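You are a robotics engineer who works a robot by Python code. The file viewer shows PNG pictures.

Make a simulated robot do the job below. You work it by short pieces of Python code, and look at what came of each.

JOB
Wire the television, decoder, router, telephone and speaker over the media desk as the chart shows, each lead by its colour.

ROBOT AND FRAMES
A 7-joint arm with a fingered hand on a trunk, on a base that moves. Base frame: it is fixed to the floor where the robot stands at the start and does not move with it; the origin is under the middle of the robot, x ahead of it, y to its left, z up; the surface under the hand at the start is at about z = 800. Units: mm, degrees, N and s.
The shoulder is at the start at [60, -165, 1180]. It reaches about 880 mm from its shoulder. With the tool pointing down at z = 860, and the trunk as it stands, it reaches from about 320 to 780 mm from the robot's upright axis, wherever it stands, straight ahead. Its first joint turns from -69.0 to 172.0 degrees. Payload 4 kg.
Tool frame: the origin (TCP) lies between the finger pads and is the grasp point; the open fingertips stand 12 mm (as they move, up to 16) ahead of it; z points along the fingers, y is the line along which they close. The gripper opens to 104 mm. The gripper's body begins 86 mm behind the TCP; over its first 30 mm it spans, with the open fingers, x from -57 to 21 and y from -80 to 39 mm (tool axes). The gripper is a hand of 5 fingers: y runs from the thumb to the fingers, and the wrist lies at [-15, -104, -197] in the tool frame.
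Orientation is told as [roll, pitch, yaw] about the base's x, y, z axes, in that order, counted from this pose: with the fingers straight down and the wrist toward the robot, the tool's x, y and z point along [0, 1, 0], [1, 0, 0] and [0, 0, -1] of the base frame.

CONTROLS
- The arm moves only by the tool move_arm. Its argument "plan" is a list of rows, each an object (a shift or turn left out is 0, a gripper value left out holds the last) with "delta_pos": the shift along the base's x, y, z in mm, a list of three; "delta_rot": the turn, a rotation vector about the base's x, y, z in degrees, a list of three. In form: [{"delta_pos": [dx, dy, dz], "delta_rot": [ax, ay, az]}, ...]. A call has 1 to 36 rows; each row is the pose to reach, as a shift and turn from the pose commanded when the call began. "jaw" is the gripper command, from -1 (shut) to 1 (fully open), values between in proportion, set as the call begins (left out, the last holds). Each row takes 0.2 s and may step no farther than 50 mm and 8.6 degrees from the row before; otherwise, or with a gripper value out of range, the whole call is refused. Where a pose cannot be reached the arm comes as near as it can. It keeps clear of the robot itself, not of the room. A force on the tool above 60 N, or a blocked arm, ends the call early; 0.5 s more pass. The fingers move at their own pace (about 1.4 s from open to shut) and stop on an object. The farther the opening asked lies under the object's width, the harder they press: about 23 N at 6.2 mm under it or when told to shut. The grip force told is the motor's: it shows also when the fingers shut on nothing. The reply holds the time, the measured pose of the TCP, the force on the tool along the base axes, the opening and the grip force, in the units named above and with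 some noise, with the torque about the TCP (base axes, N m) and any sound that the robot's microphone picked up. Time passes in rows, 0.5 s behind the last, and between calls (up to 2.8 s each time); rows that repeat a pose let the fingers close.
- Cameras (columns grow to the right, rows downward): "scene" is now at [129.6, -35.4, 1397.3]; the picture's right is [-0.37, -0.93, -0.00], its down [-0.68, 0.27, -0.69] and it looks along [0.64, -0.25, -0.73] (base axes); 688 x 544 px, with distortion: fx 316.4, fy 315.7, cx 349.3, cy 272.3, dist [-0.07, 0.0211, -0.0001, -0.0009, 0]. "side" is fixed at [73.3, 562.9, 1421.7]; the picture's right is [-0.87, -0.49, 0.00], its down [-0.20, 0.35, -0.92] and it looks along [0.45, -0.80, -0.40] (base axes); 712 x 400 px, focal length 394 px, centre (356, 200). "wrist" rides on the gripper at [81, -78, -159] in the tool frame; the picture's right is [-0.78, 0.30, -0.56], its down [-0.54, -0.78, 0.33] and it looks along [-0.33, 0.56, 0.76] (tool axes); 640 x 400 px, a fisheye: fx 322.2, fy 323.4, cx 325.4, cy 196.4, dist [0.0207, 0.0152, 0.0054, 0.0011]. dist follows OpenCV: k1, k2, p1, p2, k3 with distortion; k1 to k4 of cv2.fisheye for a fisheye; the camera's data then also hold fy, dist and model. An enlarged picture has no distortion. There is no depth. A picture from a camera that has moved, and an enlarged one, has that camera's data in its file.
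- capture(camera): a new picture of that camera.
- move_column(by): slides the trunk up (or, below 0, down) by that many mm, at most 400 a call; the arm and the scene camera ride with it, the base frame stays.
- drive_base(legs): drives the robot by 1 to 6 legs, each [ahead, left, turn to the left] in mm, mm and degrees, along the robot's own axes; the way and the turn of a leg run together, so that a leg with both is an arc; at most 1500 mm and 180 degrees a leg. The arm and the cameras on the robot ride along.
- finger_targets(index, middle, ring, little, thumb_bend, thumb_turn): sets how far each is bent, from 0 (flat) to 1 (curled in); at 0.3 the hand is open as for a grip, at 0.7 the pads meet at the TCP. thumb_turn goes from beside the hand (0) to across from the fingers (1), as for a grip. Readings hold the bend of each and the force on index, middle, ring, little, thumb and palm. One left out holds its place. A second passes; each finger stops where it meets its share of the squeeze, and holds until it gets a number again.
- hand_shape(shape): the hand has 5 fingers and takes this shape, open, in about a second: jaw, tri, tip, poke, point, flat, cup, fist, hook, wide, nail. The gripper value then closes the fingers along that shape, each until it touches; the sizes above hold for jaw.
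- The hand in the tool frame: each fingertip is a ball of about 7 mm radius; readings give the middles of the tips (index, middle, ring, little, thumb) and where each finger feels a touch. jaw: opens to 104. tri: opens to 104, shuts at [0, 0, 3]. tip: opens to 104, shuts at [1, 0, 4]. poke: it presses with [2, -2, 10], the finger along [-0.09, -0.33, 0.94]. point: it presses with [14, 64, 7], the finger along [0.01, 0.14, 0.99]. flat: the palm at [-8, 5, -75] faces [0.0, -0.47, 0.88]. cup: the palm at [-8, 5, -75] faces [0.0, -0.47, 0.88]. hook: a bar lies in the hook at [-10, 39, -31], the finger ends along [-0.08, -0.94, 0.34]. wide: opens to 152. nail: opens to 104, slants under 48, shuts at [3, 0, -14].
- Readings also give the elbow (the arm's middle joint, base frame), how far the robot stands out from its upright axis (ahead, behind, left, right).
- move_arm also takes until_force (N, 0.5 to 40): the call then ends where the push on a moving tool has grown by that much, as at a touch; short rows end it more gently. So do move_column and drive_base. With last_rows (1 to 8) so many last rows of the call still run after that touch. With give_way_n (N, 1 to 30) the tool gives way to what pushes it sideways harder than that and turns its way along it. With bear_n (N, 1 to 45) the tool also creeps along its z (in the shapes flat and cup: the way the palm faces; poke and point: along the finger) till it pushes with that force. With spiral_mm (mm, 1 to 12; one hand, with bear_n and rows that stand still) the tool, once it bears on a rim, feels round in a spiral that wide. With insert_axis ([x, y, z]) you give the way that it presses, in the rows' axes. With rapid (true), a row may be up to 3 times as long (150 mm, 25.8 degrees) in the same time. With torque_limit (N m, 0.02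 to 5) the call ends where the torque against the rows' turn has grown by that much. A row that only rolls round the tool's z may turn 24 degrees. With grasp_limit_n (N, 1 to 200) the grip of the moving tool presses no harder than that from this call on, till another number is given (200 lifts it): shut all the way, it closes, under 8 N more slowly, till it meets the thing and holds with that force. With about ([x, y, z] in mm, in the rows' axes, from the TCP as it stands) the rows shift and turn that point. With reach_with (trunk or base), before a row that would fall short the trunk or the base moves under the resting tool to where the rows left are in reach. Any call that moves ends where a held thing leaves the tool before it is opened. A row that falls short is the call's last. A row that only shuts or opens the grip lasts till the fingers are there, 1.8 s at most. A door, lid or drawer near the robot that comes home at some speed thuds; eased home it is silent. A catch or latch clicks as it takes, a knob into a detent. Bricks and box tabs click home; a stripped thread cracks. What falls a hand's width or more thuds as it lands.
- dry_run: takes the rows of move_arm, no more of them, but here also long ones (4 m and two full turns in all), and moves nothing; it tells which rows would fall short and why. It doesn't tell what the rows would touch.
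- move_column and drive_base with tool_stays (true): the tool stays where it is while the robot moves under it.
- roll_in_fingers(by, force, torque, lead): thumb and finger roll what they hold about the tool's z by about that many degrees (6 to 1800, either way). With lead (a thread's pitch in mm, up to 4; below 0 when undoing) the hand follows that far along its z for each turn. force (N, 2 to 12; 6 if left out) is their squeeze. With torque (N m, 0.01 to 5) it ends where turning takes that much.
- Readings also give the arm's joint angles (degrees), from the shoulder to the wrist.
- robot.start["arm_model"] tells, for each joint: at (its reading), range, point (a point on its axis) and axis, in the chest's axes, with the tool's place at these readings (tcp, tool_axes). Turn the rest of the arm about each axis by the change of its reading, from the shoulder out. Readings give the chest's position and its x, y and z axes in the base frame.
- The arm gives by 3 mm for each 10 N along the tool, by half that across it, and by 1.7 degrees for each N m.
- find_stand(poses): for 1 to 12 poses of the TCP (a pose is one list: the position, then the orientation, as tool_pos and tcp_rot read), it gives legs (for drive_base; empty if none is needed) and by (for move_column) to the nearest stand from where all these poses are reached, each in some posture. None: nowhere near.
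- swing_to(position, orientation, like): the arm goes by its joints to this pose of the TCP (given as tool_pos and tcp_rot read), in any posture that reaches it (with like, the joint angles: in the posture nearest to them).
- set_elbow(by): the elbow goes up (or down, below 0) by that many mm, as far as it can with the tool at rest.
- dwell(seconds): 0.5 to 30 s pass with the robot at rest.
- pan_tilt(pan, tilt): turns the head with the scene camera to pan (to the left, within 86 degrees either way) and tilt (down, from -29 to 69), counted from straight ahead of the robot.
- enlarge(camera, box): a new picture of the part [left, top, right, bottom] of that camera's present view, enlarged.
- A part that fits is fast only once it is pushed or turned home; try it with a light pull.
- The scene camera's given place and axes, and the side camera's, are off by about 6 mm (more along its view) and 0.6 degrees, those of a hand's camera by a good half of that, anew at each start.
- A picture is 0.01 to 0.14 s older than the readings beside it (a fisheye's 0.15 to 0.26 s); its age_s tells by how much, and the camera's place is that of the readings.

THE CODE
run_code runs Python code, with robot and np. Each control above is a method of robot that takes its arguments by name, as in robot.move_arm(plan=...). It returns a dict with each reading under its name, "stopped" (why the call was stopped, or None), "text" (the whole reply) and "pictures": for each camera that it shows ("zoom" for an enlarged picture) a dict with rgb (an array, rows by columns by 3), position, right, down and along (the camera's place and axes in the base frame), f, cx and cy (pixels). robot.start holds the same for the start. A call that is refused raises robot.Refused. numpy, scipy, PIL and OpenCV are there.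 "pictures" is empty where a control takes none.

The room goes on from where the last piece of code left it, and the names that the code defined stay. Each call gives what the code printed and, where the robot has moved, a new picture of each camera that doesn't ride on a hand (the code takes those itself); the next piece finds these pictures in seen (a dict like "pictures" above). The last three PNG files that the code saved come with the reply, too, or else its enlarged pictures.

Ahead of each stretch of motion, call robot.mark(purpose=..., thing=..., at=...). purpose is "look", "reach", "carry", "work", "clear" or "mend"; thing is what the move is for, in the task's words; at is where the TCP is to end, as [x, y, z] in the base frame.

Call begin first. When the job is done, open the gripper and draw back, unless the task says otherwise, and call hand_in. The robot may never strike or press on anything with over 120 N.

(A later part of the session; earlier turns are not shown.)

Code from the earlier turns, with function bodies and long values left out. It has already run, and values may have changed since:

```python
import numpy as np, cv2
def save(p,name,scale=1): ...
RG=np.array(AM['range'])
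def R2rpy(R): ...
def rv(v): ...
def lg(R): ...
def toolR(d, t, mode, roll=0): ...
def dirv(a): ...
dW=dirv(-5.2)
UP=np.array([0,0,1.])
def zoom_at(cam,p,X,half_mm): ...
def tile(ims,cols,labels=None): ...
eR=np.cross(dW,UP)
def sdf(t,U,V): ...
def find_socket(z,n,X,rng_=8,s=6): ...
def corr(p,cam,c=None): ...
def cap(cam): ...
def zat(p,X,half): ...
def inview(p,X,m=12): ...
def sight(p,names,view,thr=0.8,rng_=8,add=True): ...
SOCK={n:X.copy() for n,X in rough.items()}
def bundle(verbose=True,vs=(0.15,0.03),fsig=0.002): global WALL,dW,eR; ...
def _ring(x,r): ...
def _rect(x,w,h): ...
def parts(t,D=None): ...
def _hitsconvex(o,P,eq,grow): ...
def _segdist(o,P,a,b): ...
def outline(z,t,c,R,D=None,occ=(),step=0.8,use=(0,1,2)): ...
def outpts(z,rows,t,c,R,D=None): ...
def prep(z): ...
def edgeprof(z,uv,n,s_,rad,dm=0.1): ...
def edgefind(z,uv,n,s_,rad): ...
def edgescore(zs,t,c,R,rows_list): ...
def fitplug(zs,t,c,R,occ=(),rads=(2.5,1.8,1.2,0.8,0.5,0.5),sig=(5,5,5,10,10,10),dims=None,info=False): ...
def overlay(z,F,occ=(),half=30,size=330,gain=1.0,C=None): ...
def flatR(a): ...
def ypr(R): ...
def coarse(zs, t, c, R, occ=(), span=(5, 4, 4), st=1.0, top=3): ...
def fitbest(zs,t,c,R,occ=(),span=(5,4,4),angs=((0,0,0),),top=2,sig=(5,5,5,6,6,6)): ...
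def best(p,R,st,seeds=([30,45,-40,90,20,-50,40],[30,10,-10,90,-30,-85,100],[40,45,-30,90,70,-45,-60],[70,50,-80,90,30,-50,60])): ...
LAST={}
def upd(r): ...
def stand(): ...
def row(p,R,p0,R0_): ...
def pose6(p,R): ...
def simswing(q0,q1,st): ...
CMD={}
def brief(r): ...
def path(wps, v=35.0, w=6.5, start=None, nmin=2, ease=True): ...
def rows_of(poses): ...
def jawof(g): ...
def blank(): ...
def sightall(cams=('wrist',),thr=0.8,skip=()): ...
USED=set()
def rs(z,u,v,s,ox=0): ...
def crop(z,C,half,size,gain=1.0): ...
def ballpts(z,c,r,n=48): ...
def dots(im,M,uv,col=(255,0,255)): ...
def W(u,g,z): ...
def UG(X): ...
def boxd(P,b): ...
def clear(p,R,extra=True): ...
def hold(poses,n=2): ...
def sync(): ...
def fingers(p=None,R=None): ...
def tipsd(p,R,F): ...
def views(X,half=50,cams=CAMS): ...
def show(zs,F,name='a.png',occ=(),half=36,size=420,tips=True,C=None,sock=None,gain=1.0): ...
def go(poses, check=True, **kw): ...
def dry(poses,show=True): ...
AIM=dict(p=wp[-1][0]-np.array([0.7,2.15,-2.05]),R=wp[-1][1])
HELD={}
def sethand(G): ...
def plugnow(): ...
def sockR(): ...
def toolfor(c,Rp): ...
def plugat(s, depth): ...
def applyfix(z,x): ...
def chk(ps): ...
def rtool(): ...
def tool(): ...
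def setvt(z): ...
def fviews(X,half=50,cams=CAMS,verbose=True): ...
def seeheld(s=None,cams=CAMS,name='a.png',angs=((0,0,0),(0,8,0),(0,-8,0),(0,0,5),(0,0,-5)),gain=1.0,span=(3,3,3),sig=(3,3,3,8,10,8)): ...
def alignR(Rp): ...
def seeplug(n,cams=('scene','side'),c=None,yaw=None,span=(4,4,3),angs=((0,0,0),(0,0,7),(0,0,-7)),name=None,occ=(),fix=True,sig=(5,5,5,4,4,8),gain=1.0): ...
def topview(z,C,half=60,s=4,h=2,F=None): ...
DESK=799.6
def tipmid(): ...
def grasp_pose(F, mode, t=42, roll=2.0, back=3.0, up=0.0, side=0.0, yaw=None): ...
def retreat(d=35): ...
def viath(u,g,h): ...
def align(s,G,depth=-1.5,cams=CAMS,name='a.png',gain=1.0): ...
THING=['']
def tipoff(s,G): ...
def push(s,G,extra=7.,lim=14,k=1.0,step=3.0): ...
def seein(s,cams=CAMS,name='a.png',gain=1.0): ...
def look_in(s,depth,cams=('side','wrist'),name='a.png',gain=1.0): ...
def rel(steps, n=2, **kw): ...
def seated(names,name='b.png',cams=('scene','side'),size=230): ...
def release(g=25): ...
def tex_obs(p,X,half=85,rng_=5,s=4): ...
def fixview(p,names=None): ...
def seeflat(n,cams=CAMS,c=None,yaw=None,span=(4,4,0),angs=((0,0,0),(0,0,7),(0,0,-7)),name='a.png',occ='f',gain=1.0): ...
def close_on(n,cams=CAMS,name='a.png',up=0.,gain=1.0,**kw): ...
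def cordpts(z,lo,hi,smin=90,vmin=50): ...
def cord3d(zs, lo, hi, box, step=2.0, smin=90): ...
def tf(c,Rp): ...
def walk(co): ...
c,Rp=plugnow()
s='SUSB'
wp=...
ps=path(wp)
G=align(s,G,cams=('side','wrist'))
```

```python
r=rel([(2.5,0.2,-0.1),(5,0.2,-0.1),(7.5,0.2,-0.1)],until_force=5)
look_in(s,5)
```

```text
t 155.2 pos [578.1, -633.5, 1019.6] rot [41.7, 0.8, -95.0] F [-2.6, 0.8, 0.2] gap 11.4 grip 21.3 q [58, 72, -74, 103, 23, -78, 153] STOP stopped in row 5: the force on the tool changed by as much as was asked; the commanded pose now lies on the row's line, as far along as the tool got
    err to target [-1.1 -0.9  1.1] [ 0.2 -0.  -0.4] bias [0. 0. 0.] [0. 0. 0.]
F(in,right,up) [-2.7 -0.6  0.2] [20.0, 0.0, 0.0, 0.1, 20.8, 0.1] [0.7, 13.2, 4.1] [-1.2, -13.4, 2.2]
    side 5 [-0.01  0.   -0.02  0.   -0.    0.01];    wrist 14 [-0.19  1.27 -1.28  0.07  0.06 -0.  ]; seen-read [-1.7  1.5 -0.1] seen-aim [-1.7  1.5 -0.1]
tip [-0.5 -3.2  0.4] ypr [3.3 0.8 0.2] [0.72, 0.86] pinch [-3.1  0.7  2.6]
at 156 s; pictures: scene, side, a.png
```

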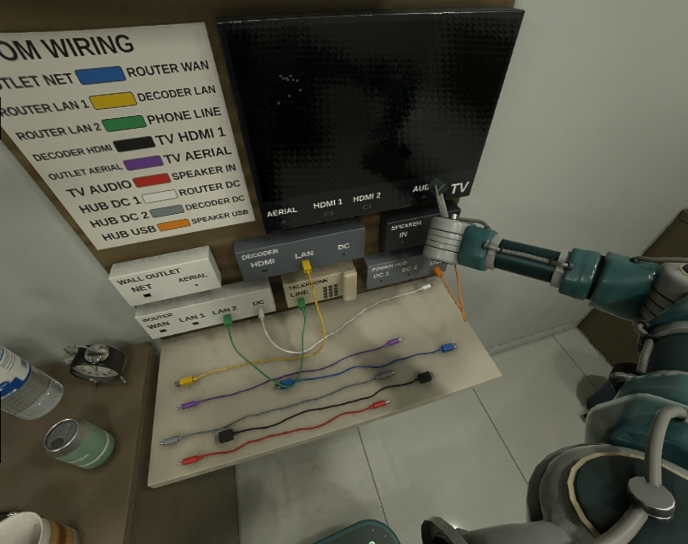

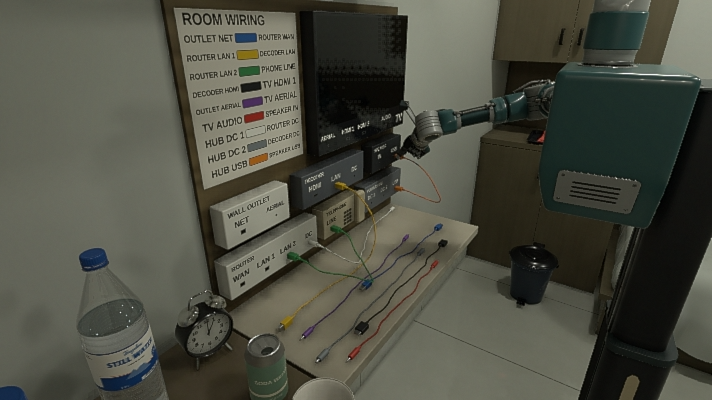

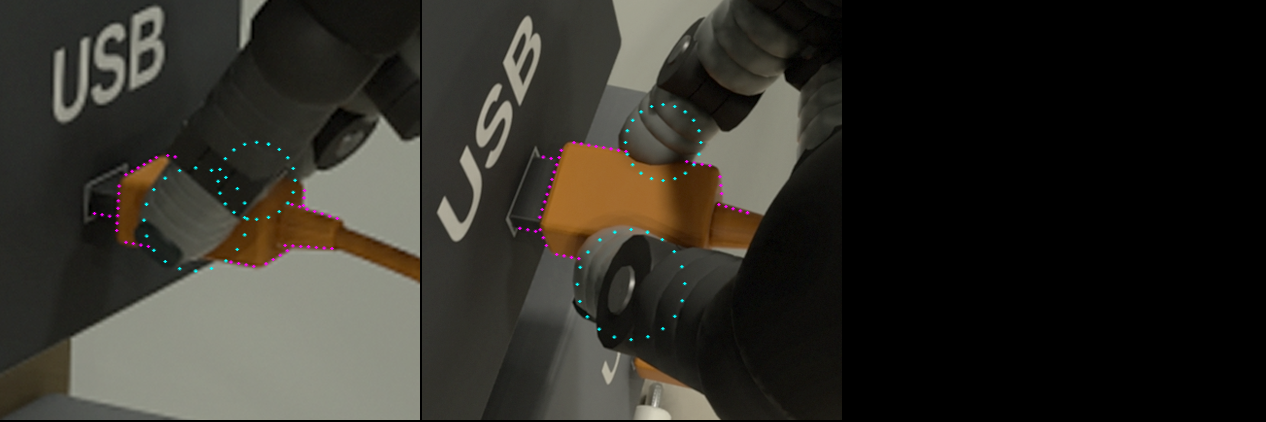

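```python
code='''
def feed(s,steps,yaw=0.,pitch=0.,n=2,**kw):
    # steps (in,right,up) from the aim; yaw (nose to the left) and pitch (nose up) turn about the socket's mouth over the first two steps
    CMD.update(AIM); p_,R_=AIM['p'],AIM['R']; ps=[]; piv=p_+(SOCK[s]-tool()[0])
    for i,(a_,b_,c_) in enumerate(steps):
        k=min(1,(i+1)/min(2,len(steps))); Q=rv((UP*yaw+eR*pitch)*k)
        ps.append((piv+Q@(p_-piv)+dW*a_+eR*b_+UP*c_,Q@R_))
    r=go(hold(ps,n),check=False,**kw); f_=np.array(r.get('mean force',r['contact_force'])); FT=r['fingertips']
    print('F(in,right,up)',np.round([f_@dW,f_@eR,f_[2]],1),r['finger forces'],FT[0],FT[4]); return r
'''
open('lib24.py','w').write(code); exec(code)
r=feed(s,[(2,0,0),(4.5,-0.2,0.1),(7,-0.4,0.2),(9.5,-0.6,0.3),(11.5,-0.7,0.4)],yaw=-3.5)
look_in(s,8)
```

```text
t 157.2 pos [585.2, -632.6, 1021.5] rot [41.2, 0.9, -98.6] F [-9.9, 3.3, 1.3] gap 11.5 grip 22.9 q [58, 69, -74, 100, 23, -82, 154]  
    heard snap
    err to target [-4.6 -0.4  1.5] [ 0.2  0.5 -0.1] bias [-4.6 -0.4  1.5] [ 0.2  0.5 -0.1]
F(in,right,up) [-10.6  -1.6   1.6] [22.0, 0.0, 0.0, 0.1, 24.1, 0.1] [0.7, 13.2, 4.1] [-1.5, -12.6, 2.0]
    side 5 [-0.01  0.   -0.02  0.   -0.    0.01];    wrist 10 [-0.8   2.26 -2.09  0.09  0.14  0.03]; seen-read [-1.7  1.3 -1.8] seen-aim [-6.3  1.  -0.3]
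tip [-0.1 -9.6  0.8] ypr [0.1 0.8 1.1] [0.81, 0.77] pinch [-2.7  0.4  2.5]
at 157 s; pictures: scene, side, a.png
```

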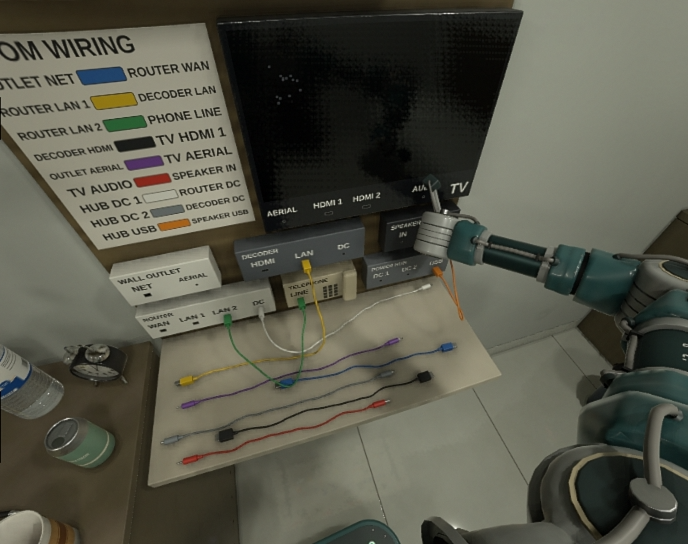

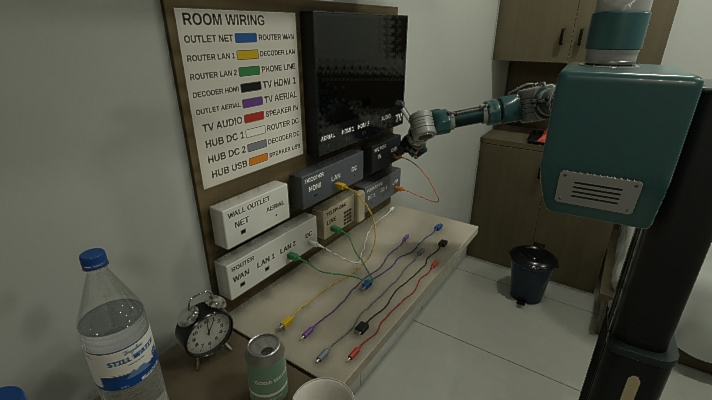

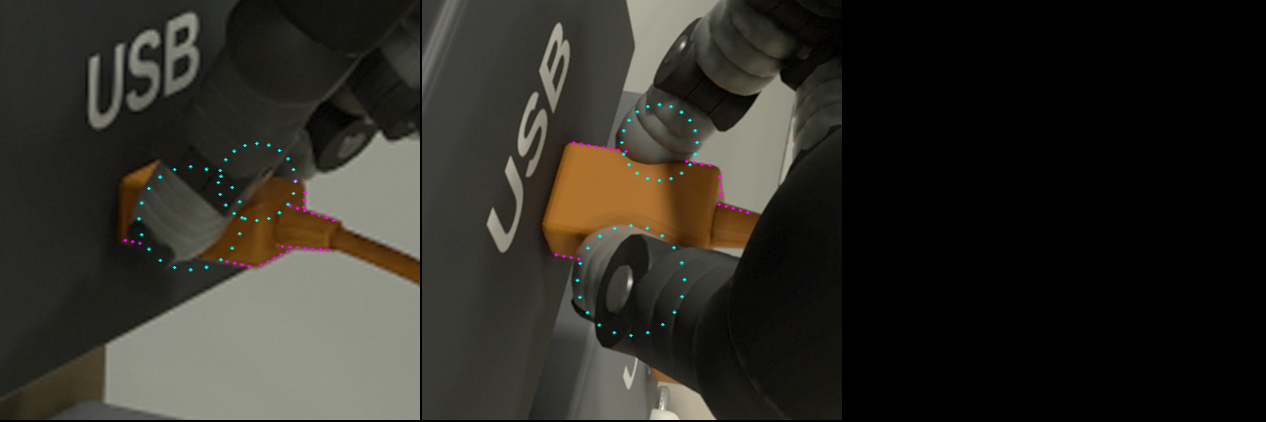

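```python
robot.mark(purpose='work',thing='orange lead, plug in speaker USB (light pull)',at=(AIM['p']-dW*9).round().tolist())
r=feed(s,[(-3.5,0,0),(-6.5,0.3,-0.2),(-8.6,0.6,-0.4)])
look_in(s,9)
print(RG)
def tips_pose(u,gap,h,R_):
    # the middle between the fingertips at u,gap; the thumb's ball h over its desk contact
    p_=W(u,gap,810)-R_@np.array([0.3,-0.9,3.4]); th_=p_+R_@np.array([-0.2,-20,3.5]); p_[2]+=DESK+9.1+h-th_[2]; return p_,R_
for t_ in (42,46,48):
  for yw in (-4.75,10,25):
    R_=toolR(dirv(yw),t_,'A',0.6)
    print(t_,yw,[clear(*tips_pose(525,g_,h_,R_)) for g_,h_ in ((-13,6),(-13,0),(-18,6))])
```

```text
t 158.6 pos [583.3, -633.3, 1019.9] rot [41.5, 0.9, -98.3] F [3.8, 2.2, 1.2] gap 11.4 grip 23.4 q [58, 70, -73, 102, 23, -82, 154]  
    err to target [ 2.2 -1.2  0.3] [0.1 0.2 0.2] bias [ 2.2 -1.2  0.3] [0.1 0.2 0.2]
F(in,right,up) [ 1.1 -1.3  0.6] [20.6, 0.0, 0.0, 0.0, 22.5, 0.0] [0.7, 13.2, 4.1] [2.2, -12.9, 3.2]
    side 5 [-0.01  0.   -0.02  0.   -0.    0.01];    wrist 11 [-1.49  1.59 -1.53 -0.02  0.07 -0.02]; seen-read [-2.   2.3 -1.1] seen-aim [ 0.1  1.2 -0.8]
tip [-0.3 -9.4  0.9] ypr [-0.3  1.7  1.7] [0.86, 0.85] pinch [-2.9  0.2  2.6]
[[ -66.  170.]
 [ -23.  147.]
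 [-147.  147.]
 [   2.  144.]
 [-164.  164.]
 [-115.  115.]
 [-172.  172.]]
42 -4.75 [(10.0, 'hub', 18.0), (13.6, 'hub', 12.0), (6.2, 'hub', 18.0)]
42 10 [(2.9, 'hub', 18.0), (5.1, 'hub', 12.0), (-2.0, 'hub', 18.0)]
42 25 [(-7.3, 'hub', 18.0), (-2.4, 'hub', 12.0), (-7.6, 'hub', 18.0)]
46 -4.75 [(13.5, 'hub', 14.4), (17.4, 'hub', 8.4), (9.7, 'hub', 14.4)]
46 10 [(6.7, 'hub', 14.4), (9.3, 'hub', 8.4), (2.0, 'hub', 14.4)]
46 25 [(-3.5, 'hub', 14.4), (1.2, 'hub', 8.4), (-5.1, 'hub', 14.4)]
48 -4.75 [(15.2, 'hub', 12.0), (19.2, 'hub', 6.0), (11.4, 'hub', 12.0)]
48 10 [(8.3, 'hub', 12.0), (11.3, 'hub', 6.0), (4.0, 'hub', 12.0)]
48 25 [(-1.6, 'hub', 12.0), (3.1, 'hub', 6.0), (-3.7, 'hub', 12.0)]
at 159 s; pictures: scene, side, a.png
```

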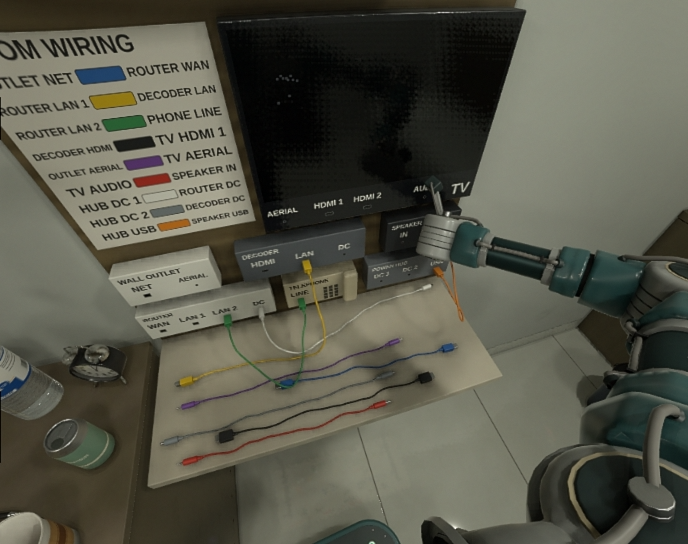

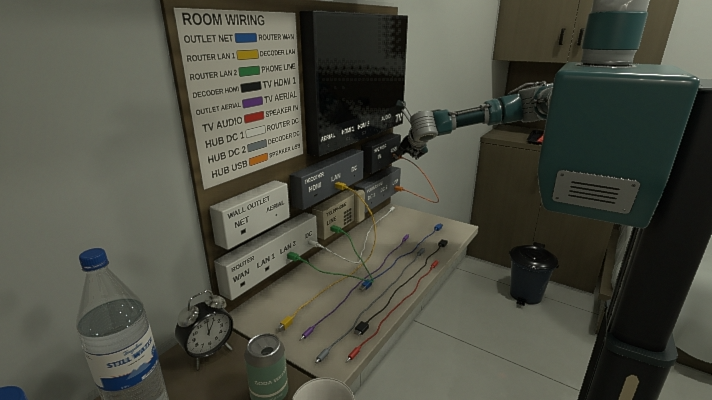

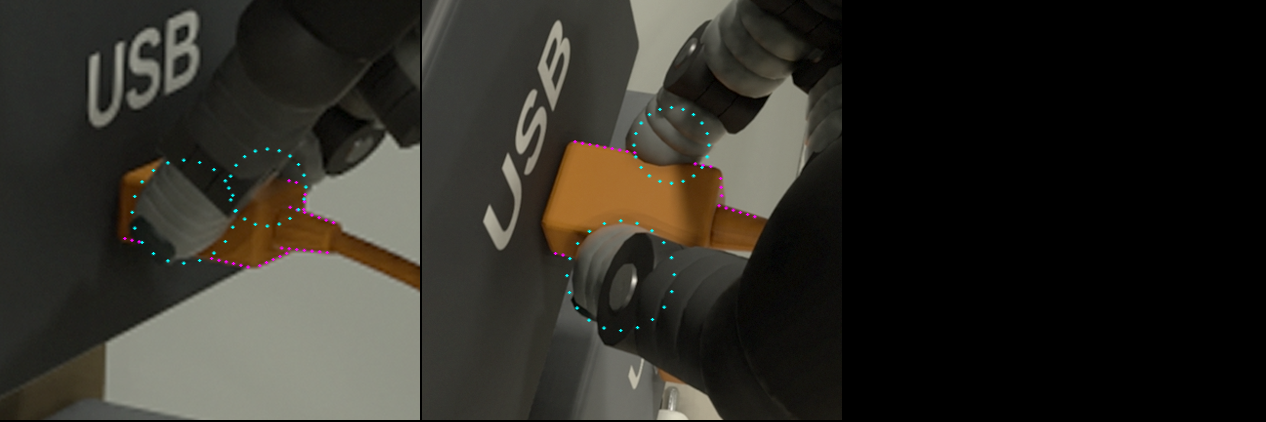

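```python
USED.add('SUSB')
robot.mark(purpose='clear',thing='orange lead, plug in speaker USB',at=retreat(40)[0].round().tolist())
release(25)
THING[0]='white lead, plug'
Rs=toolR(dW,46,'A',0.6); hv=tips_pose(536,22,8,Rs)
a=retreat(38)
wps=[a,(W(520,85,1030),Rs),(W(505,85,930),Rs),(W(522,55,845),Rs),hv]
ps=path(wps); chk(ps)
if dry(ps+[tips_pose(536,-14,7,Rs),tips_pose(536,-14,0,Rs),tips_pose(536,75,0,toolR(dW,38,'A',0.6))]):
    robot.mark(purpose='reach',thing='white lead (under the hub)',at=tips_pose(536,-14,0,Rs)[0].round().tolist())
    go(hold(ps,2))
    zs=fviews(W(555,0,803),70); save(np.hstack([topview(z,W(555,5,803),60,4) for z in zs]),'b.png'); p_,R_=tool(); print([UG(p_+R_@np.array(LAST['fingertips'][k])).round(1) for k in (0,4)],clear(p_,R_))
```

```text
t 160.1 pos [580.8, -633.5, 1019.2] rot [41.5, 0.9, -98.4] F [-0.7, -0.3, -0.1] gap 24.4 grip 0.1 q [58, 70, -73, 102, 23, -82, 154]  
    err to target [-0.3 -1.4 -0.4] [0.1 0.2 0.1] bias [-0.3 -1.4 -0.4] [0.1 0.2 0.1]
rows 12 min clearance (19.6, 'plugSUSB') desk 16.4
dry: 15 every row is in reach
t 163.1 pos [580.4, -589.0, 818.8] rot [45.9, 0.6, -94.8] F [-0.2, 0.2, 0.6] gap 24.1 grip 0.0 q [27, 49, -58, 81, -6, -68, 166]  
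    err to target [ 0.1 -2.  -0.3] [ 0.   0.1 -0.1] bias [ 0.1 -2.  -0.3] [ 0.   0.1 -0.1]
    scene 5 [-0.03  0.01  0.04 -0.   -0.01 -0.01];    side 6 [-0.02  0.01 -0.02  0.    0.    0.01];    wrist 17 [-1.06  1.62 -1.25 -0.05  0.07  0.06]; seen-read [-0.8  2.6 -1.2] seen-aim [-0.7  0.6 -1.5]
[array([555.1,  23.2, 814. ]), array([517.1,  23.9, 815.2])] (29.2, 'plugHUSB', 14.9)
at 163 s; pictures: scene, side, b.png
```

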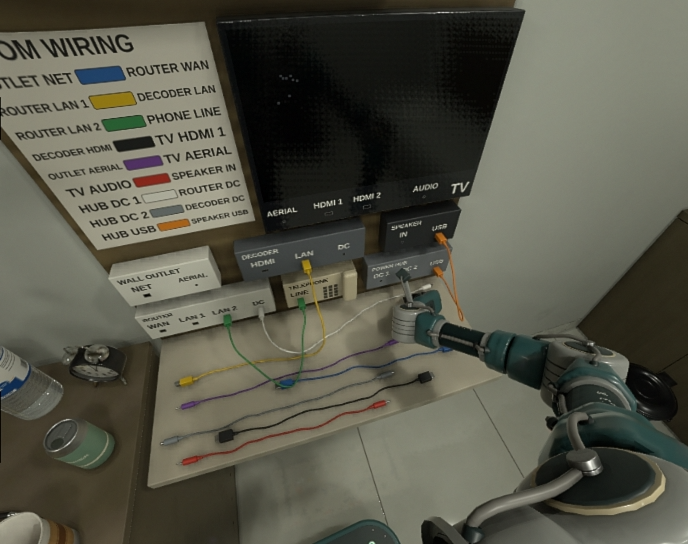

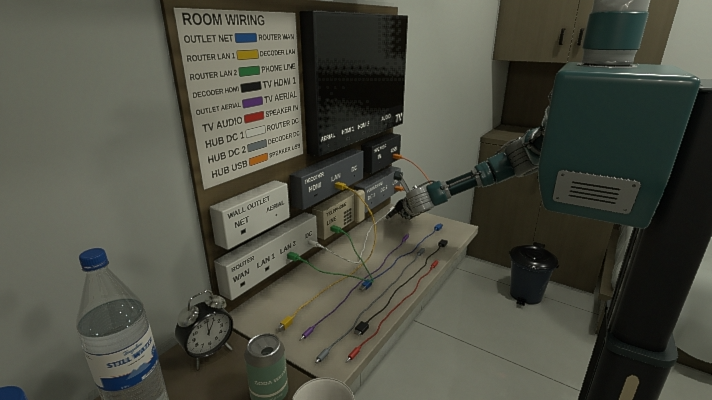

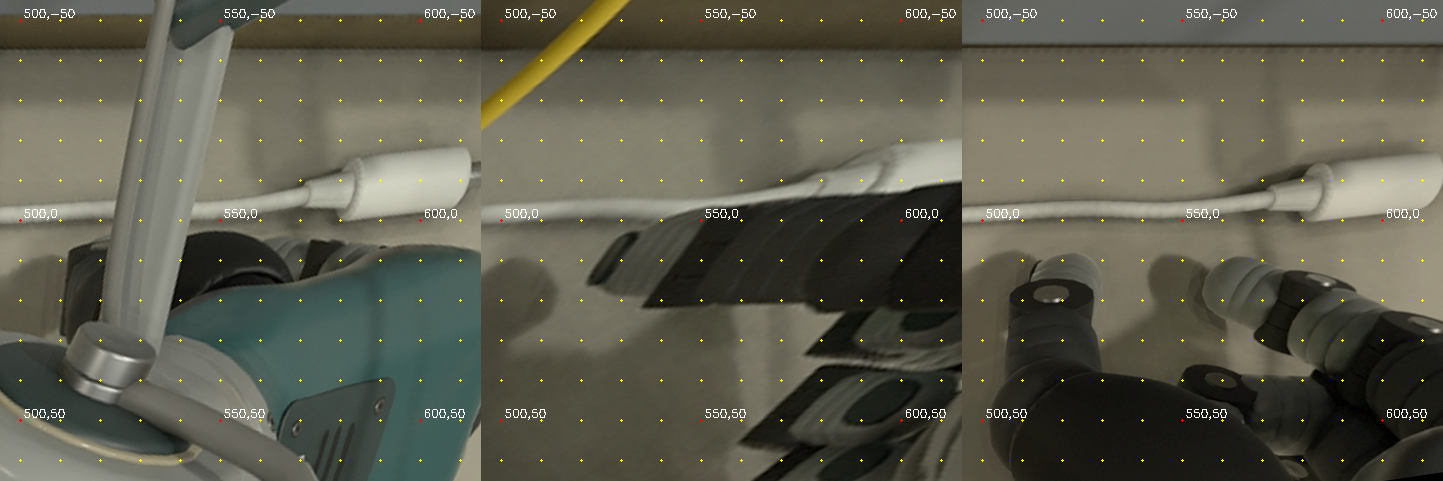

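```python
sync()
a=tips_pose(534,5,8.5,Rs); b=tips_pose(534,-13,7,Rs); c=tips_pose(534,-16,3,Rs); d=tips_pose(534,-16,0.2,Rs)
ps=path([a,b,c,d],v=6,w=2); chk(ps); go(hold(ps,1),until_force=5)
zs=fviews(W(555,0,803),70); save(np.hstack([topview(z,W(555,5,803),60,4) for z in zs[1:]]),'b.png'); p_,R_=tool(); print([UG(p_+R_@np.array(LAST['fingertips'][k])).round(1) for k in (0,4)],clear(p_,R_))
```

```text
rows 9 min clearance (12.3, 'hub') desk 8.6
t 165.5 pos [619.4, -590.7, 812.9] rot [45.9, 0.6, -94.8] F [-1.1, 0.9, 0.3] gap 24.1 grip 0.0 q [28, 42, -50, 72, -9, -63, 158]  
    err to target [ 1.1 -2.6  1.6] [ 0.   0.1 -0.1] bias [ 0.4 -2.   0.1] [-0.1  0.  -0.2]
    scene 6 [-0.05  0.02  0.05 -0.   -0.01 -0.01];    side 6 [-0.02  0.01 -0.03  0.    0.    0.01];    wrist 13 [ 0.17  1.   -2.   -0.03  0.01  0.08]; seen-read [-1.5  2.8  0. ] seen-aim [-1.1  0.8  0.2]
[array([553.4, -15.1, 809.3]), array([515.4, -14.4, 810.6])] (14.3, 'hub', 10.4)
at 166 s; pictures: scene, side, b.png
```

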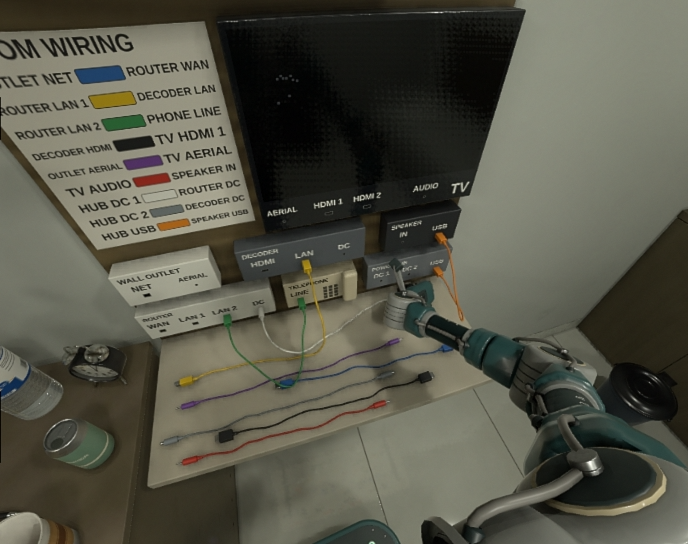

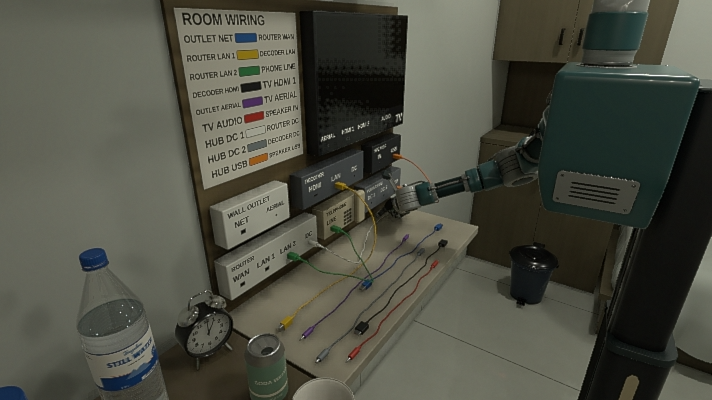

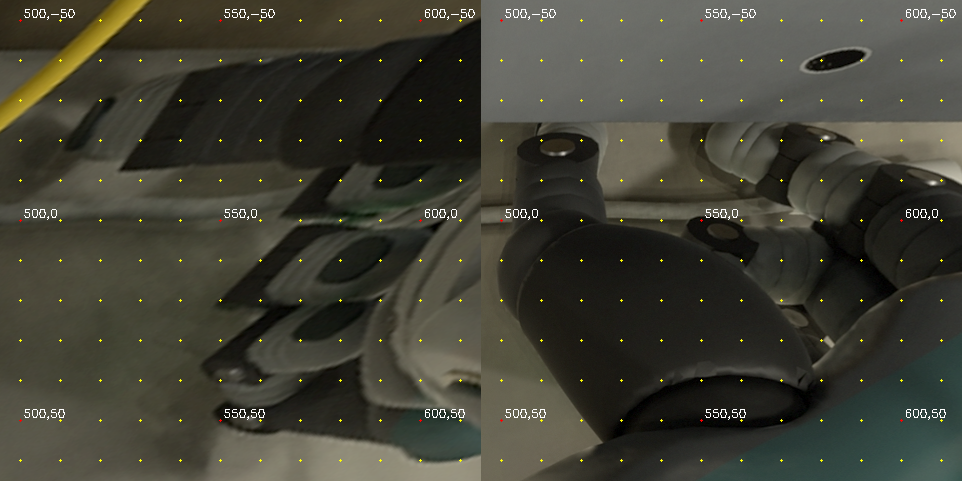

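```python
sync()
Rr=lambda t_: toolR(dW,t_,'A',0.6)
ps=path([tips_pose(534,-14,0,Rr(46))],v=5,w=2,nmin=1)
ps+=path([tips_pose(534,10,0,Rr(45)),tips_pose(532,45,0,Rr(41)),tips_pose(530,78,0,Rr(37))],v=9,w=2,start=ps[-1]); chk(ps)
robot.mark(purpose='work',thing='white lead (rake it out from under the hub)',at=ps[-1][0].round().tolist())
go(hold(ps,1),until_force=7)
zs=fviews(W(560,80,803),90); save(np.hstack([topview(z,W(555,75,803),80,3) for z in zs]),'b.png'); p_,R_=tool(); print([UG(p_+R_@np.array(LAST['fingertips'][k])).round(1) for k in (0,4)],clear(p_,R_))
```

```text
rows 13 min clearance (16.8, 'hub') desk 8.4
t 170.0 pos [525.7, -579.4, 813.4] rot [37.1, 1.0, -94.4] F [1.5, 0.1, 3.3] gap 24.3 grip 0.0 q [15, 50, -44, 91, -4, -74, 153]  
    err to target [ 0.4 -3.   2. ] [ 0.4 -0.1  0.3] bias [-0.8 -2.2  2.2] [ 0.1 -0.1  0.1]
    scene 6 [-0.02  0.02  0.04 -0.01 -0.01 -0.01];    side 6 [-0.02  0.01 -0.02  0.    0.    0.01];    wrist 15 [ 0.25  1.74 -1.77 -0.05  0.08 -0.  ]; seen-read [-1.   2.6 -1.3] seen-aim [-1.8  0.4  0.8]
[array([552.6,  78. , 808.3]), array([510.1,  79.5, 810. ])] (67.9, 'plugHUSB', 13.5)
at 170 s; pictures: scene, side, b.png
```

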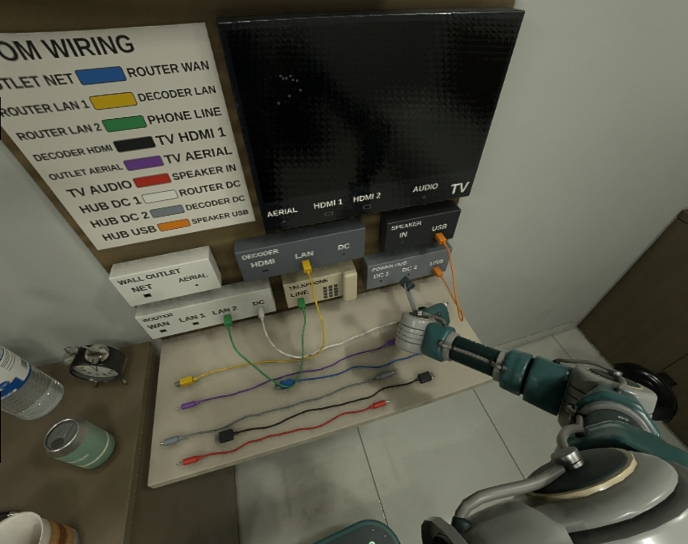

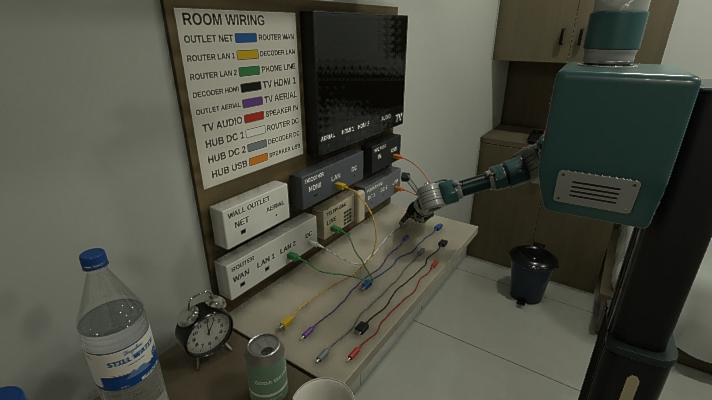

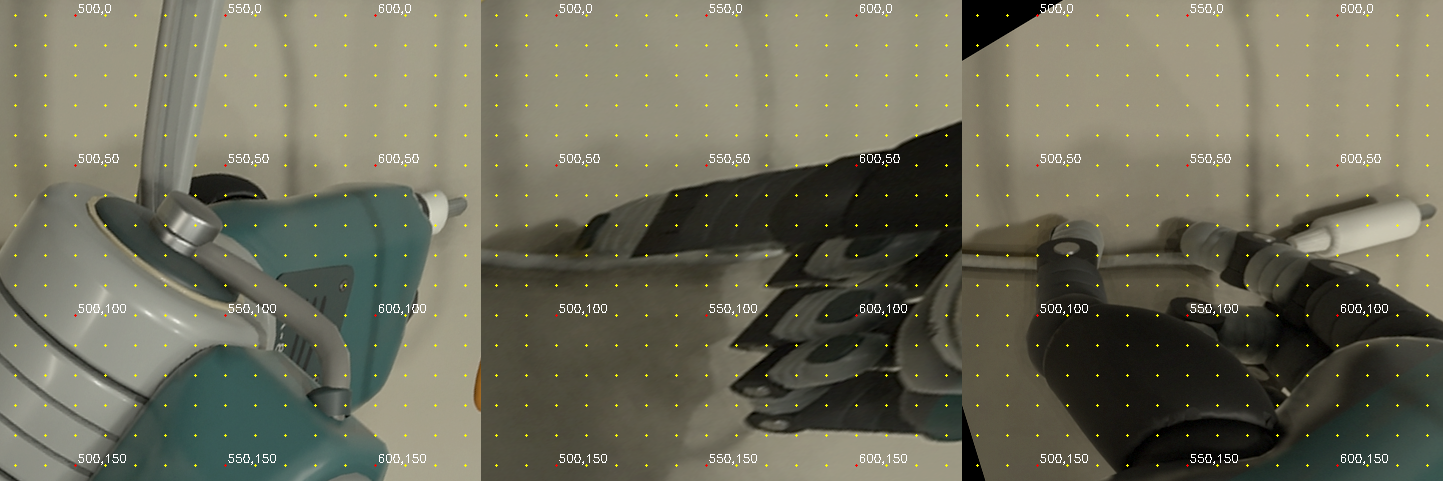

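```python
F=seeflat('whiteR',cams=('scene','wrist'),c=W(606,73,806),yaw=-78,span=(8,6,0),angs=((0,0,0),(0,0,8),(0,0,-8)))
CMD.update(AIM)
gp=grasp_pose(F,'B',t=42,roll=3.5,back=3); hv=grasp_pose(F,'B',t=42,roll=3.5,back=5,up=13)
wps=[(AIM['p']+UP*14+dW*3,AIM['R']),(W(520,95,860),toolR(dirv(15),22,'A')),(W(535,100,870),toolR(dirv(-120),18,'B')),(hv[0]-hv[1][:,2]*30,hv[1]),hv]
ps=path(wps); chk(ps); print(clear(*gp))
Hc=gp[1].T@(F['c']-gp[0]); HR=gp[1].T@F['R']
far=[tf(W(540,100,860),flatR(-65)),tf(W(470,90,890),flatR(-30)),tf(SOCK['DC1']-dW*40,sockR()),tf(SOCK['DC1']-dW*14,sockR())]
print(robot.dry_run(plan=rows_of(ps+far))['text']); print([clear(*a) for a in far])
for a in ps: print(UG(a[0]).round(),R2rpy(a[1]).round(),clear(*a))
```

```text
scene 6 [-0.02  0.02  0.04 -0.01 -0.01 -0.01];    wrist 15 [ 0.26  1.74 -1.77 -0.05  0.08 -0.  ]; seen-read [-1.   2.6 -1.3] seen-aim [-1.8  0.4  0.8]
whiteR u,gap,z [604.6  71.8 806.1] ypr [-80.6   0.4   0. ] desk 799.6 [0.91, 0.82] sd [0.13 0.05 0.11 0.01 0.49 0.27]
   tips in plug frame [array([-51.9,   6.7,   2.6]), array([-93.5,  15.6,   4.5])] clear (67.9, 'plugHUSB', 13.5)
rows 24 min clearance (2.4, 'plugHUSB') desk 19.9
(3.5, 'plugHUSB', 6.9)
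every row is in reach
fingertips at the last pose, as now bent (base frame): [[597.0, -473.0, 889.0], [567.0, -492.0, 935.0], [575.0, -494.0, 951.0], [578.0, -495.0, 964.0], [593.0, -513.0, 892.0]]
[(69.7, 'hub', 60.9), (76.8, 'hub', 90.9), (36.6, 'handset', 90.3), (13.7, 'hub', 90.3)]
[532.  76. 828.] [ 37.   1. -94.] (57.2, 'plugHUSB', 29.2)
[528.  82. 845.] [ 33.   0. -90.] (54.7, 'plugHUSB', 47.4)
[524.  87. 853.] [ 29.   0. -85.] (56.2, 'plugHUSB', 54.8)
[521.  92. 857.] [ 26.  -0. -80.] (57.2, 'plugHUSB', 59.6)
[520.  95. 860.] [ 22.  -0. -75.] (56.5, 'plugHUSB', 62.7)
[520.  96. 862.] [ 18.  -0. -70.] (54.0, 'plugHUSB', 64.9)
[521.  97. 864.] [ 14.  -0. -65.] (51.9, 'plugHUSB', 66.8)
[522.  98. 865.] [ 10.  -0. -61.] (50.3, 'plugHUSB', 68.3)
[523.  99. 867.] [  5.  -0. -56.] (49.2, 'plugHUSB', 69.6)
[525.  99. 868.] [  1.  -0. -52.] (48.7, 'plugHUSB', 70.5)
[527. 100. 869.] [ -4.  -0. -47.] (48.7, 'plugHUSB', 71.2)
[529. 100. 869.] [ -8.  -0. -43.] (49.3, 'plugHUSB', 71.6)
[531. 100. 870.] [-12.  -0. -38.] (50.1, 'plugHUSB', 71.7)
[534. 100. 870.] [-16.   0. -33.] (49.6, 'plugHUSB', 71.6)
[536. 100. 870.] [-20.  -0. -28.] (47.8, 'plugHUSB', 71.3)
[539.  98. 869.] [-23.  -0. -22.] (46.1, 'plugHUSB', 70.5)
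[541.  97. 868.] [-26.  -0. -17.] (44.5, 'plugHUSB', 69.1)
[544.  94. 867.] [-30.   0. -12.] (42.9, 'plugHUSB', 67.1)
[548.  91. 865.] [-33.   1.  -6.] (41.2, 'plugHUSB', 64.4)
[553.  88. 862.] [-36.   1.  -1.] (38.9, 'plugHUSB', 60.8)
[559.  84. 858.] [-39.   2.   4.] (34.8, 'plugHUSB', 55.6)
[575.  77. 847.] [-42.   3.   9.] (22.2, 'plugHUSB', 44.3)
[591.  74. 831.] [-42.   4.   9.] (6.7, 'plugHUSB', 27.6)
[597.  72. 823.] [-42.   4.   9.] (2.4, 'plugHUSB', 19.9)
at 170 s; pictures: scene, side, a.png
```

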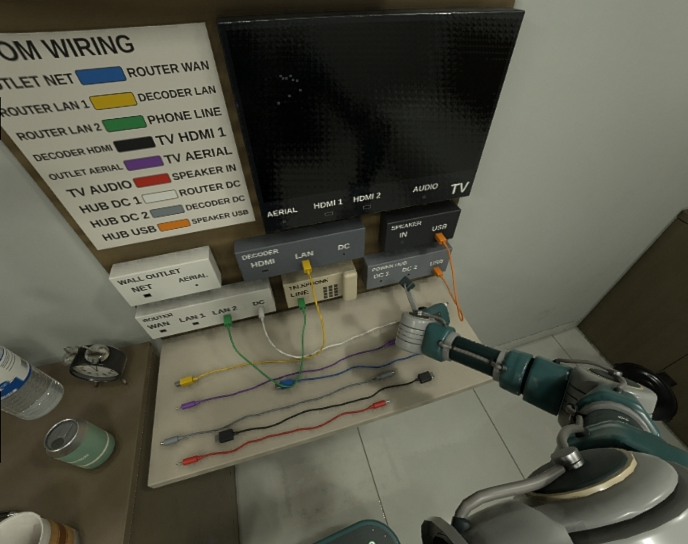

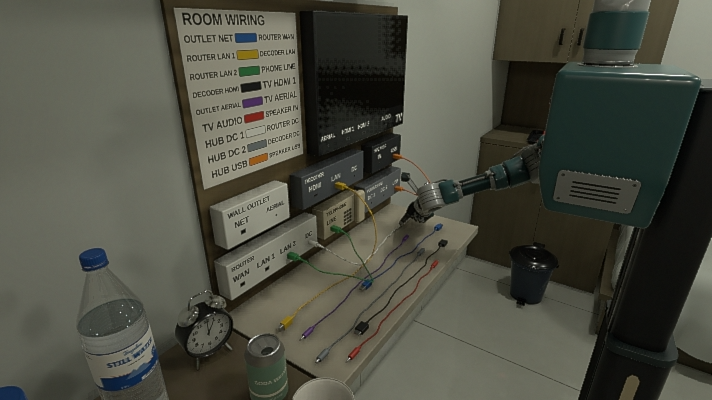

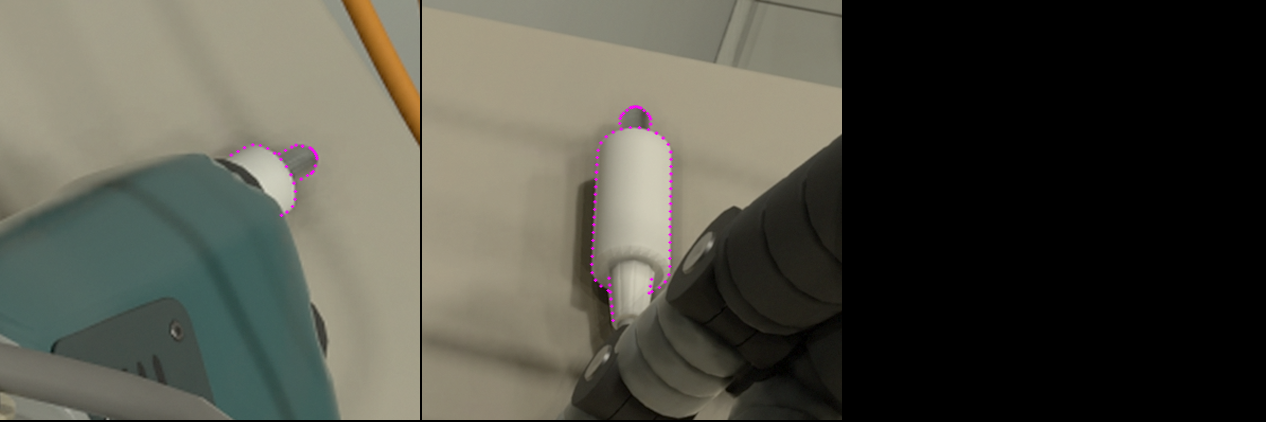

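```python
CMD.update(AIM)
ps=path([(AIM['p']-eR*10-dW*2-UP*0.4,AIM['R']),(AIM['p']-eR*50-dW*9-UP*0.4,AIM['R'])],v=9,w=2); chk(ps)
robot.mark(purpose='work',thing='white lead (rake it out from under the hub)',at=ps[-1][0].round().tolist())
go(hold(ps,1),until_force=7)
zs=fviews(W(540,80,803),90); save(np.hstack([topview(z,W(535,80,803),80,3) for z in zs]),'b.png'); p_,R_=tool(); print([UG(p_+R_@np.array(LAST['fingertips'][k])).round(1) for k in (0,4)],clear(p_,R_))
```

```text
rows 8 min clearance (68.6, 'plugHUSB') desk 12.2
t 172.6 pos [519.8, -528.1, 812.1] rot [36.9, 0.8, -94.7] F [-0.7, -0.6, 3.2] gap 23.7 grip 0.1 q [16, 46, -46, 94, -6, -81, 154]  
    err to target [-1.8 -1.5  1.3] [-0.1  0.1 -0.2] bias [-1.8 -1.5  1.3] [-0.1  0.1 -0.2]
    scene 6 [-0.01  0.02  0.04 -0.   -0.   -0.01];    side 6 [-0.02  0.01 -0.02  0.   -0.    0.01];    wrist 18 [-0.53 -0.38  0.31 -0.05 -0.01 -0.01]; seen-read [-0.2 -0.3 -0.5] seen-aim [-2.1 -1.8  0.8]
[array([502.4,  87.5, 807.9]), array([463.6,  88.7, 809.9])] (85.0, 'handset', 13.1)
at 173 s; pictures: scene, side, b.png
```

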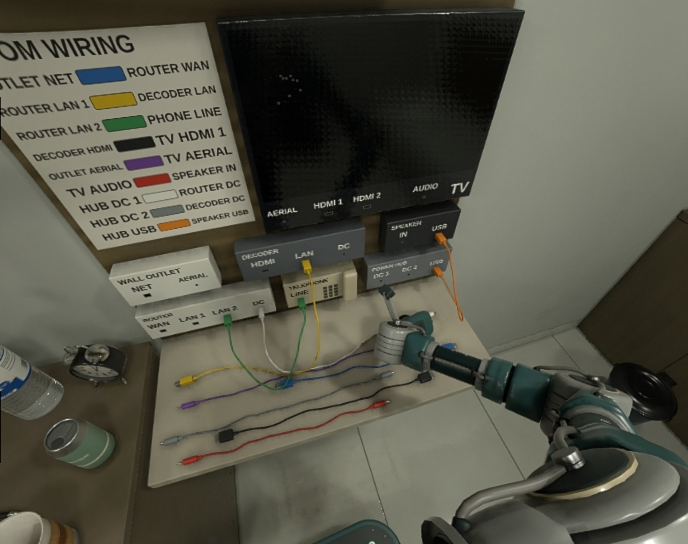

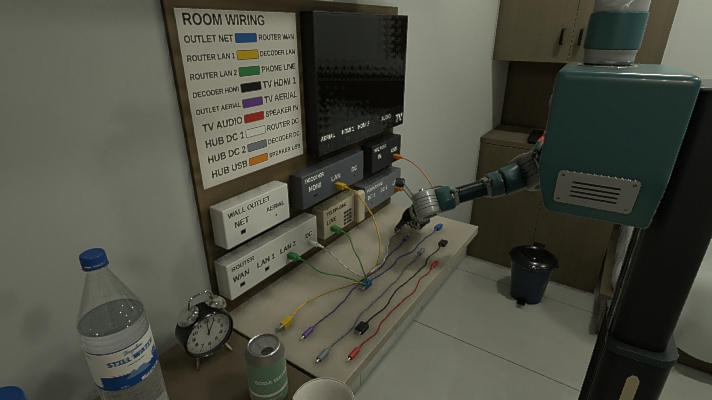

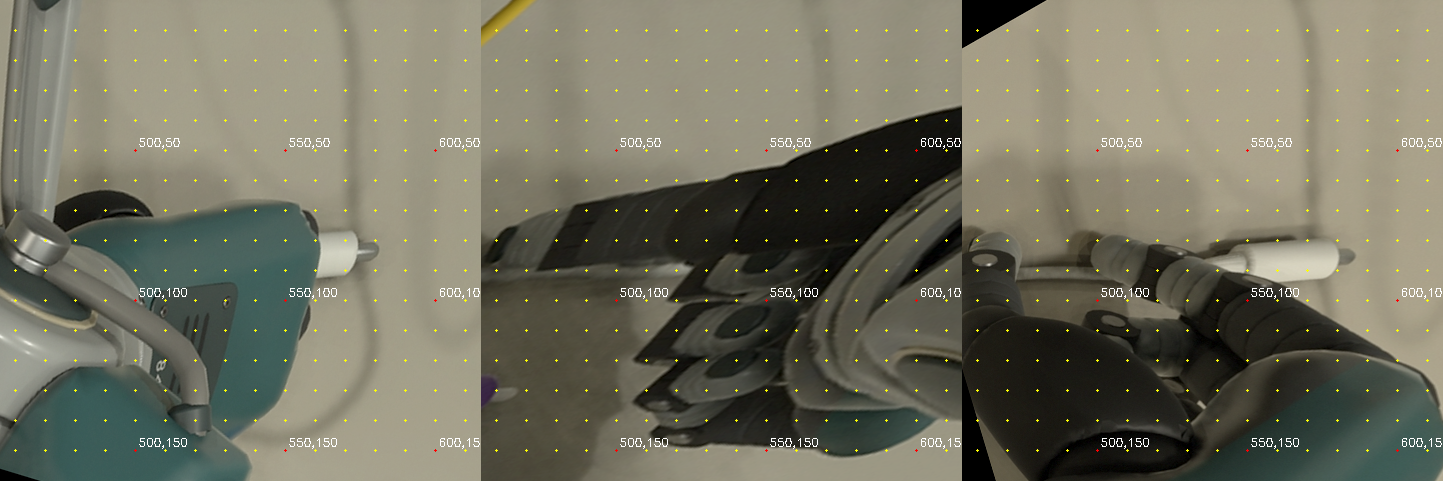

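```python
F=seeflat('whiteR',cams=('scene','wrist'),c=W(556,88,806),yaw=-92,span=(8,6,0),angs=((0,0,0),(0,0,8),(0,0,-8)))
CMD.update(AIM)
gp=grasp_pose(F,'B',t=42,roll=3.5,back=3); hv=grasp_pose(F,'B',t=42,roll=3.5,back=5,up=13)
wps=[(AIM['p']+UP*14+dW*2,AIM['R']),(W(490,100,855),toolR(dirv(10),22,'A')),(W(510,102,862),toolR(dirv(-130),18,'B')),(hv[0]-hv[1][:,2]*25,hv[1]),hv]
ps=path(wps); chk(ps); print(clear(*gp))
robot.mark(purpose='reach',thing='white lead, free plug',at=gp[0].round().tolist())
go(hold(ps,2))
F=seeflat('whiteR',span=(10,6,0))
```

```text
scene 6 [-0.01  0.02  0.04 -0.   -0.   -0.01];    wrist 18 [-0.53 -0.38  0.31 -0.05 -0.01 -0.01]; seen-read [-0.2 -0.3 -0.5] seen-aim [-2.1 -1.8  0.8]
whiteR u,gap,z [554.9  88.1 806.1] ypr [-90.6   0.3  -0. ] desk 799.6 [0.97, 0.63] sd [0.11 0.06 0.11 0.01 0.6  0.29]
   tips in plug frame [array([-52.3,   4.4,   2.1]), array([-91.1,   6. ,   4.3])] clear (85.0, 'handset', 13.1)
rows 22 min clearance (46.1, 'hub') desk 19.9
(44.6, 'plugHUSB', 6.9)
t 177.5 pos [516.0, -593.6, 823.9] rot [-41.8, 3.3, -0.5] F [0.5, 0.1, 0.2] gap 23.9 grip 0.0 q [38, 58, -74, 91, 4, -66, 48]  
    err to target [-0.7 -1.   1. ] [ 0.2 -0.2  0.1] bias [-0.7 -1.   1. ] [ 0.2 -0.2  0.1]
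    scene 6 [ 0.01  0.02  0.07 -0.   -0.   -0.01];    side 6 [-0.02  0.01 -0.02  0.    0.    0.01];    wrist 13 [ 0.55 -0.19 -2.15 -0.    0.16 -0.1 ]; seen-read [0.6 1.5 1. ] seen-aim [-0.1  0.4  1.9]
whiteR u,gap,z [555.7  87.8 806.1] ypr [-91.6   0.2   0. ] desk 799.6 [0.55, 0.88] sd [0.33 0.12 0.12 0.01 0.53 0.53]
   tips in plug frame [array([-5.8, 19.3, 14.6]), array([ -6.1, -19.4,  18.2])] clear (46.7, 'plugHUSB', 22.0)
at 178 s; pictures: scene, side, a.png
```

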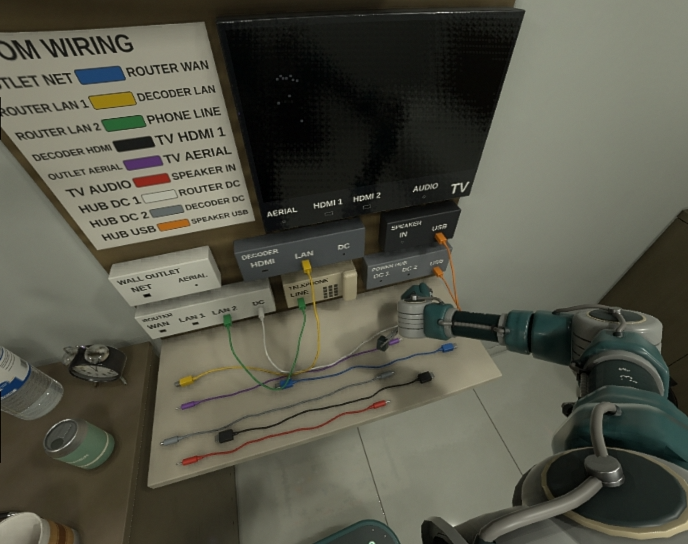

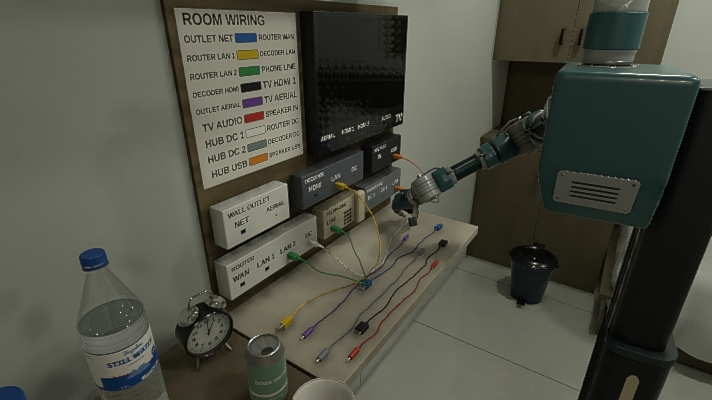

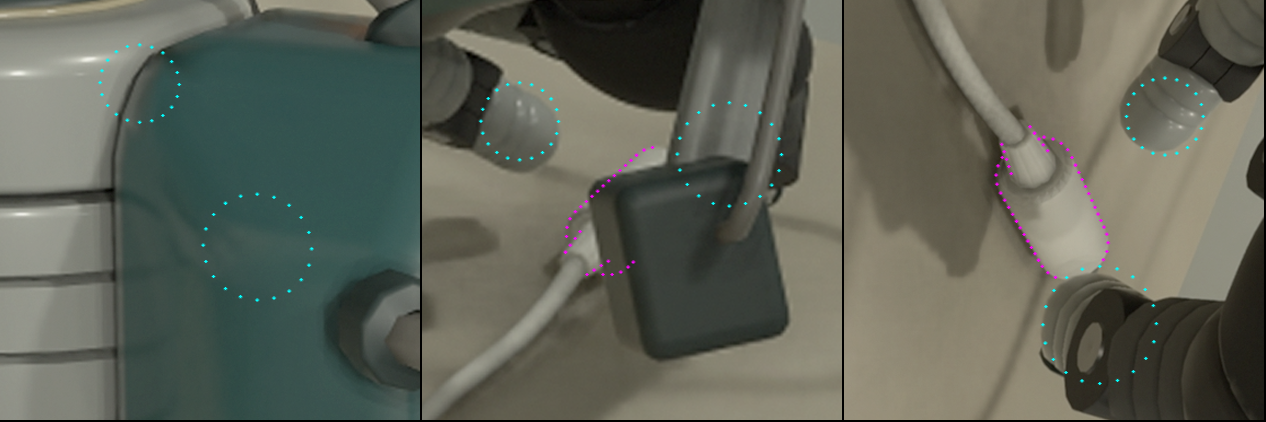

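```python
sync(); gp=grasp_pose(F,'B',t=42,roll=1.5,back=3,up=-1.0)
go(hold(path([gp],v=5,w=2),1),until_force=3.5)
zs=fviews(F['c'],50,('wrist',)); p_,R_=tool(); print([(F['R'].T@(p_+R_@np.array(LAST['fingertips'][k])-F['c'])).round(1) for k in (0,4)],LAST['finger forces'],LAST.get('mean force')); blank()
```

```text
t 179.2 pos [515.8, -597.1, 813.0] rot [-42.4, 1.9, -1.7] F [0.0, 0.0, 0.9] gap 24.8 grip 0.1 q [37, 57, -74, 89, 1, -66, 51] STOP stopped in row 6: the force on the tool changed by as much as was asked; the commanded pose now lies on the row's line, as far along as the tool got
    err to target [-1.1 -1.7  3.4] [-0.4  0.4 -0. ] bias [0. 0. 0.] [0. 0. 0.]
    wrist 14 [ 0.49  0.11 -0.94  0.11  0.1  -0.  ]; seen-read [ 0.8  1.3 -0.6] seen-aim [ 0.8  1.3 -0.6]
[array([-1.8, 19.4,  2.6]), array([ -2.9, -19.3,   5.2])] [0.8, 0.0, 0.0, 0.1, 0.0, 0.0] [0.31, 0.23, -0.55]
at 179 s; pictures: scene, side, z.png
```

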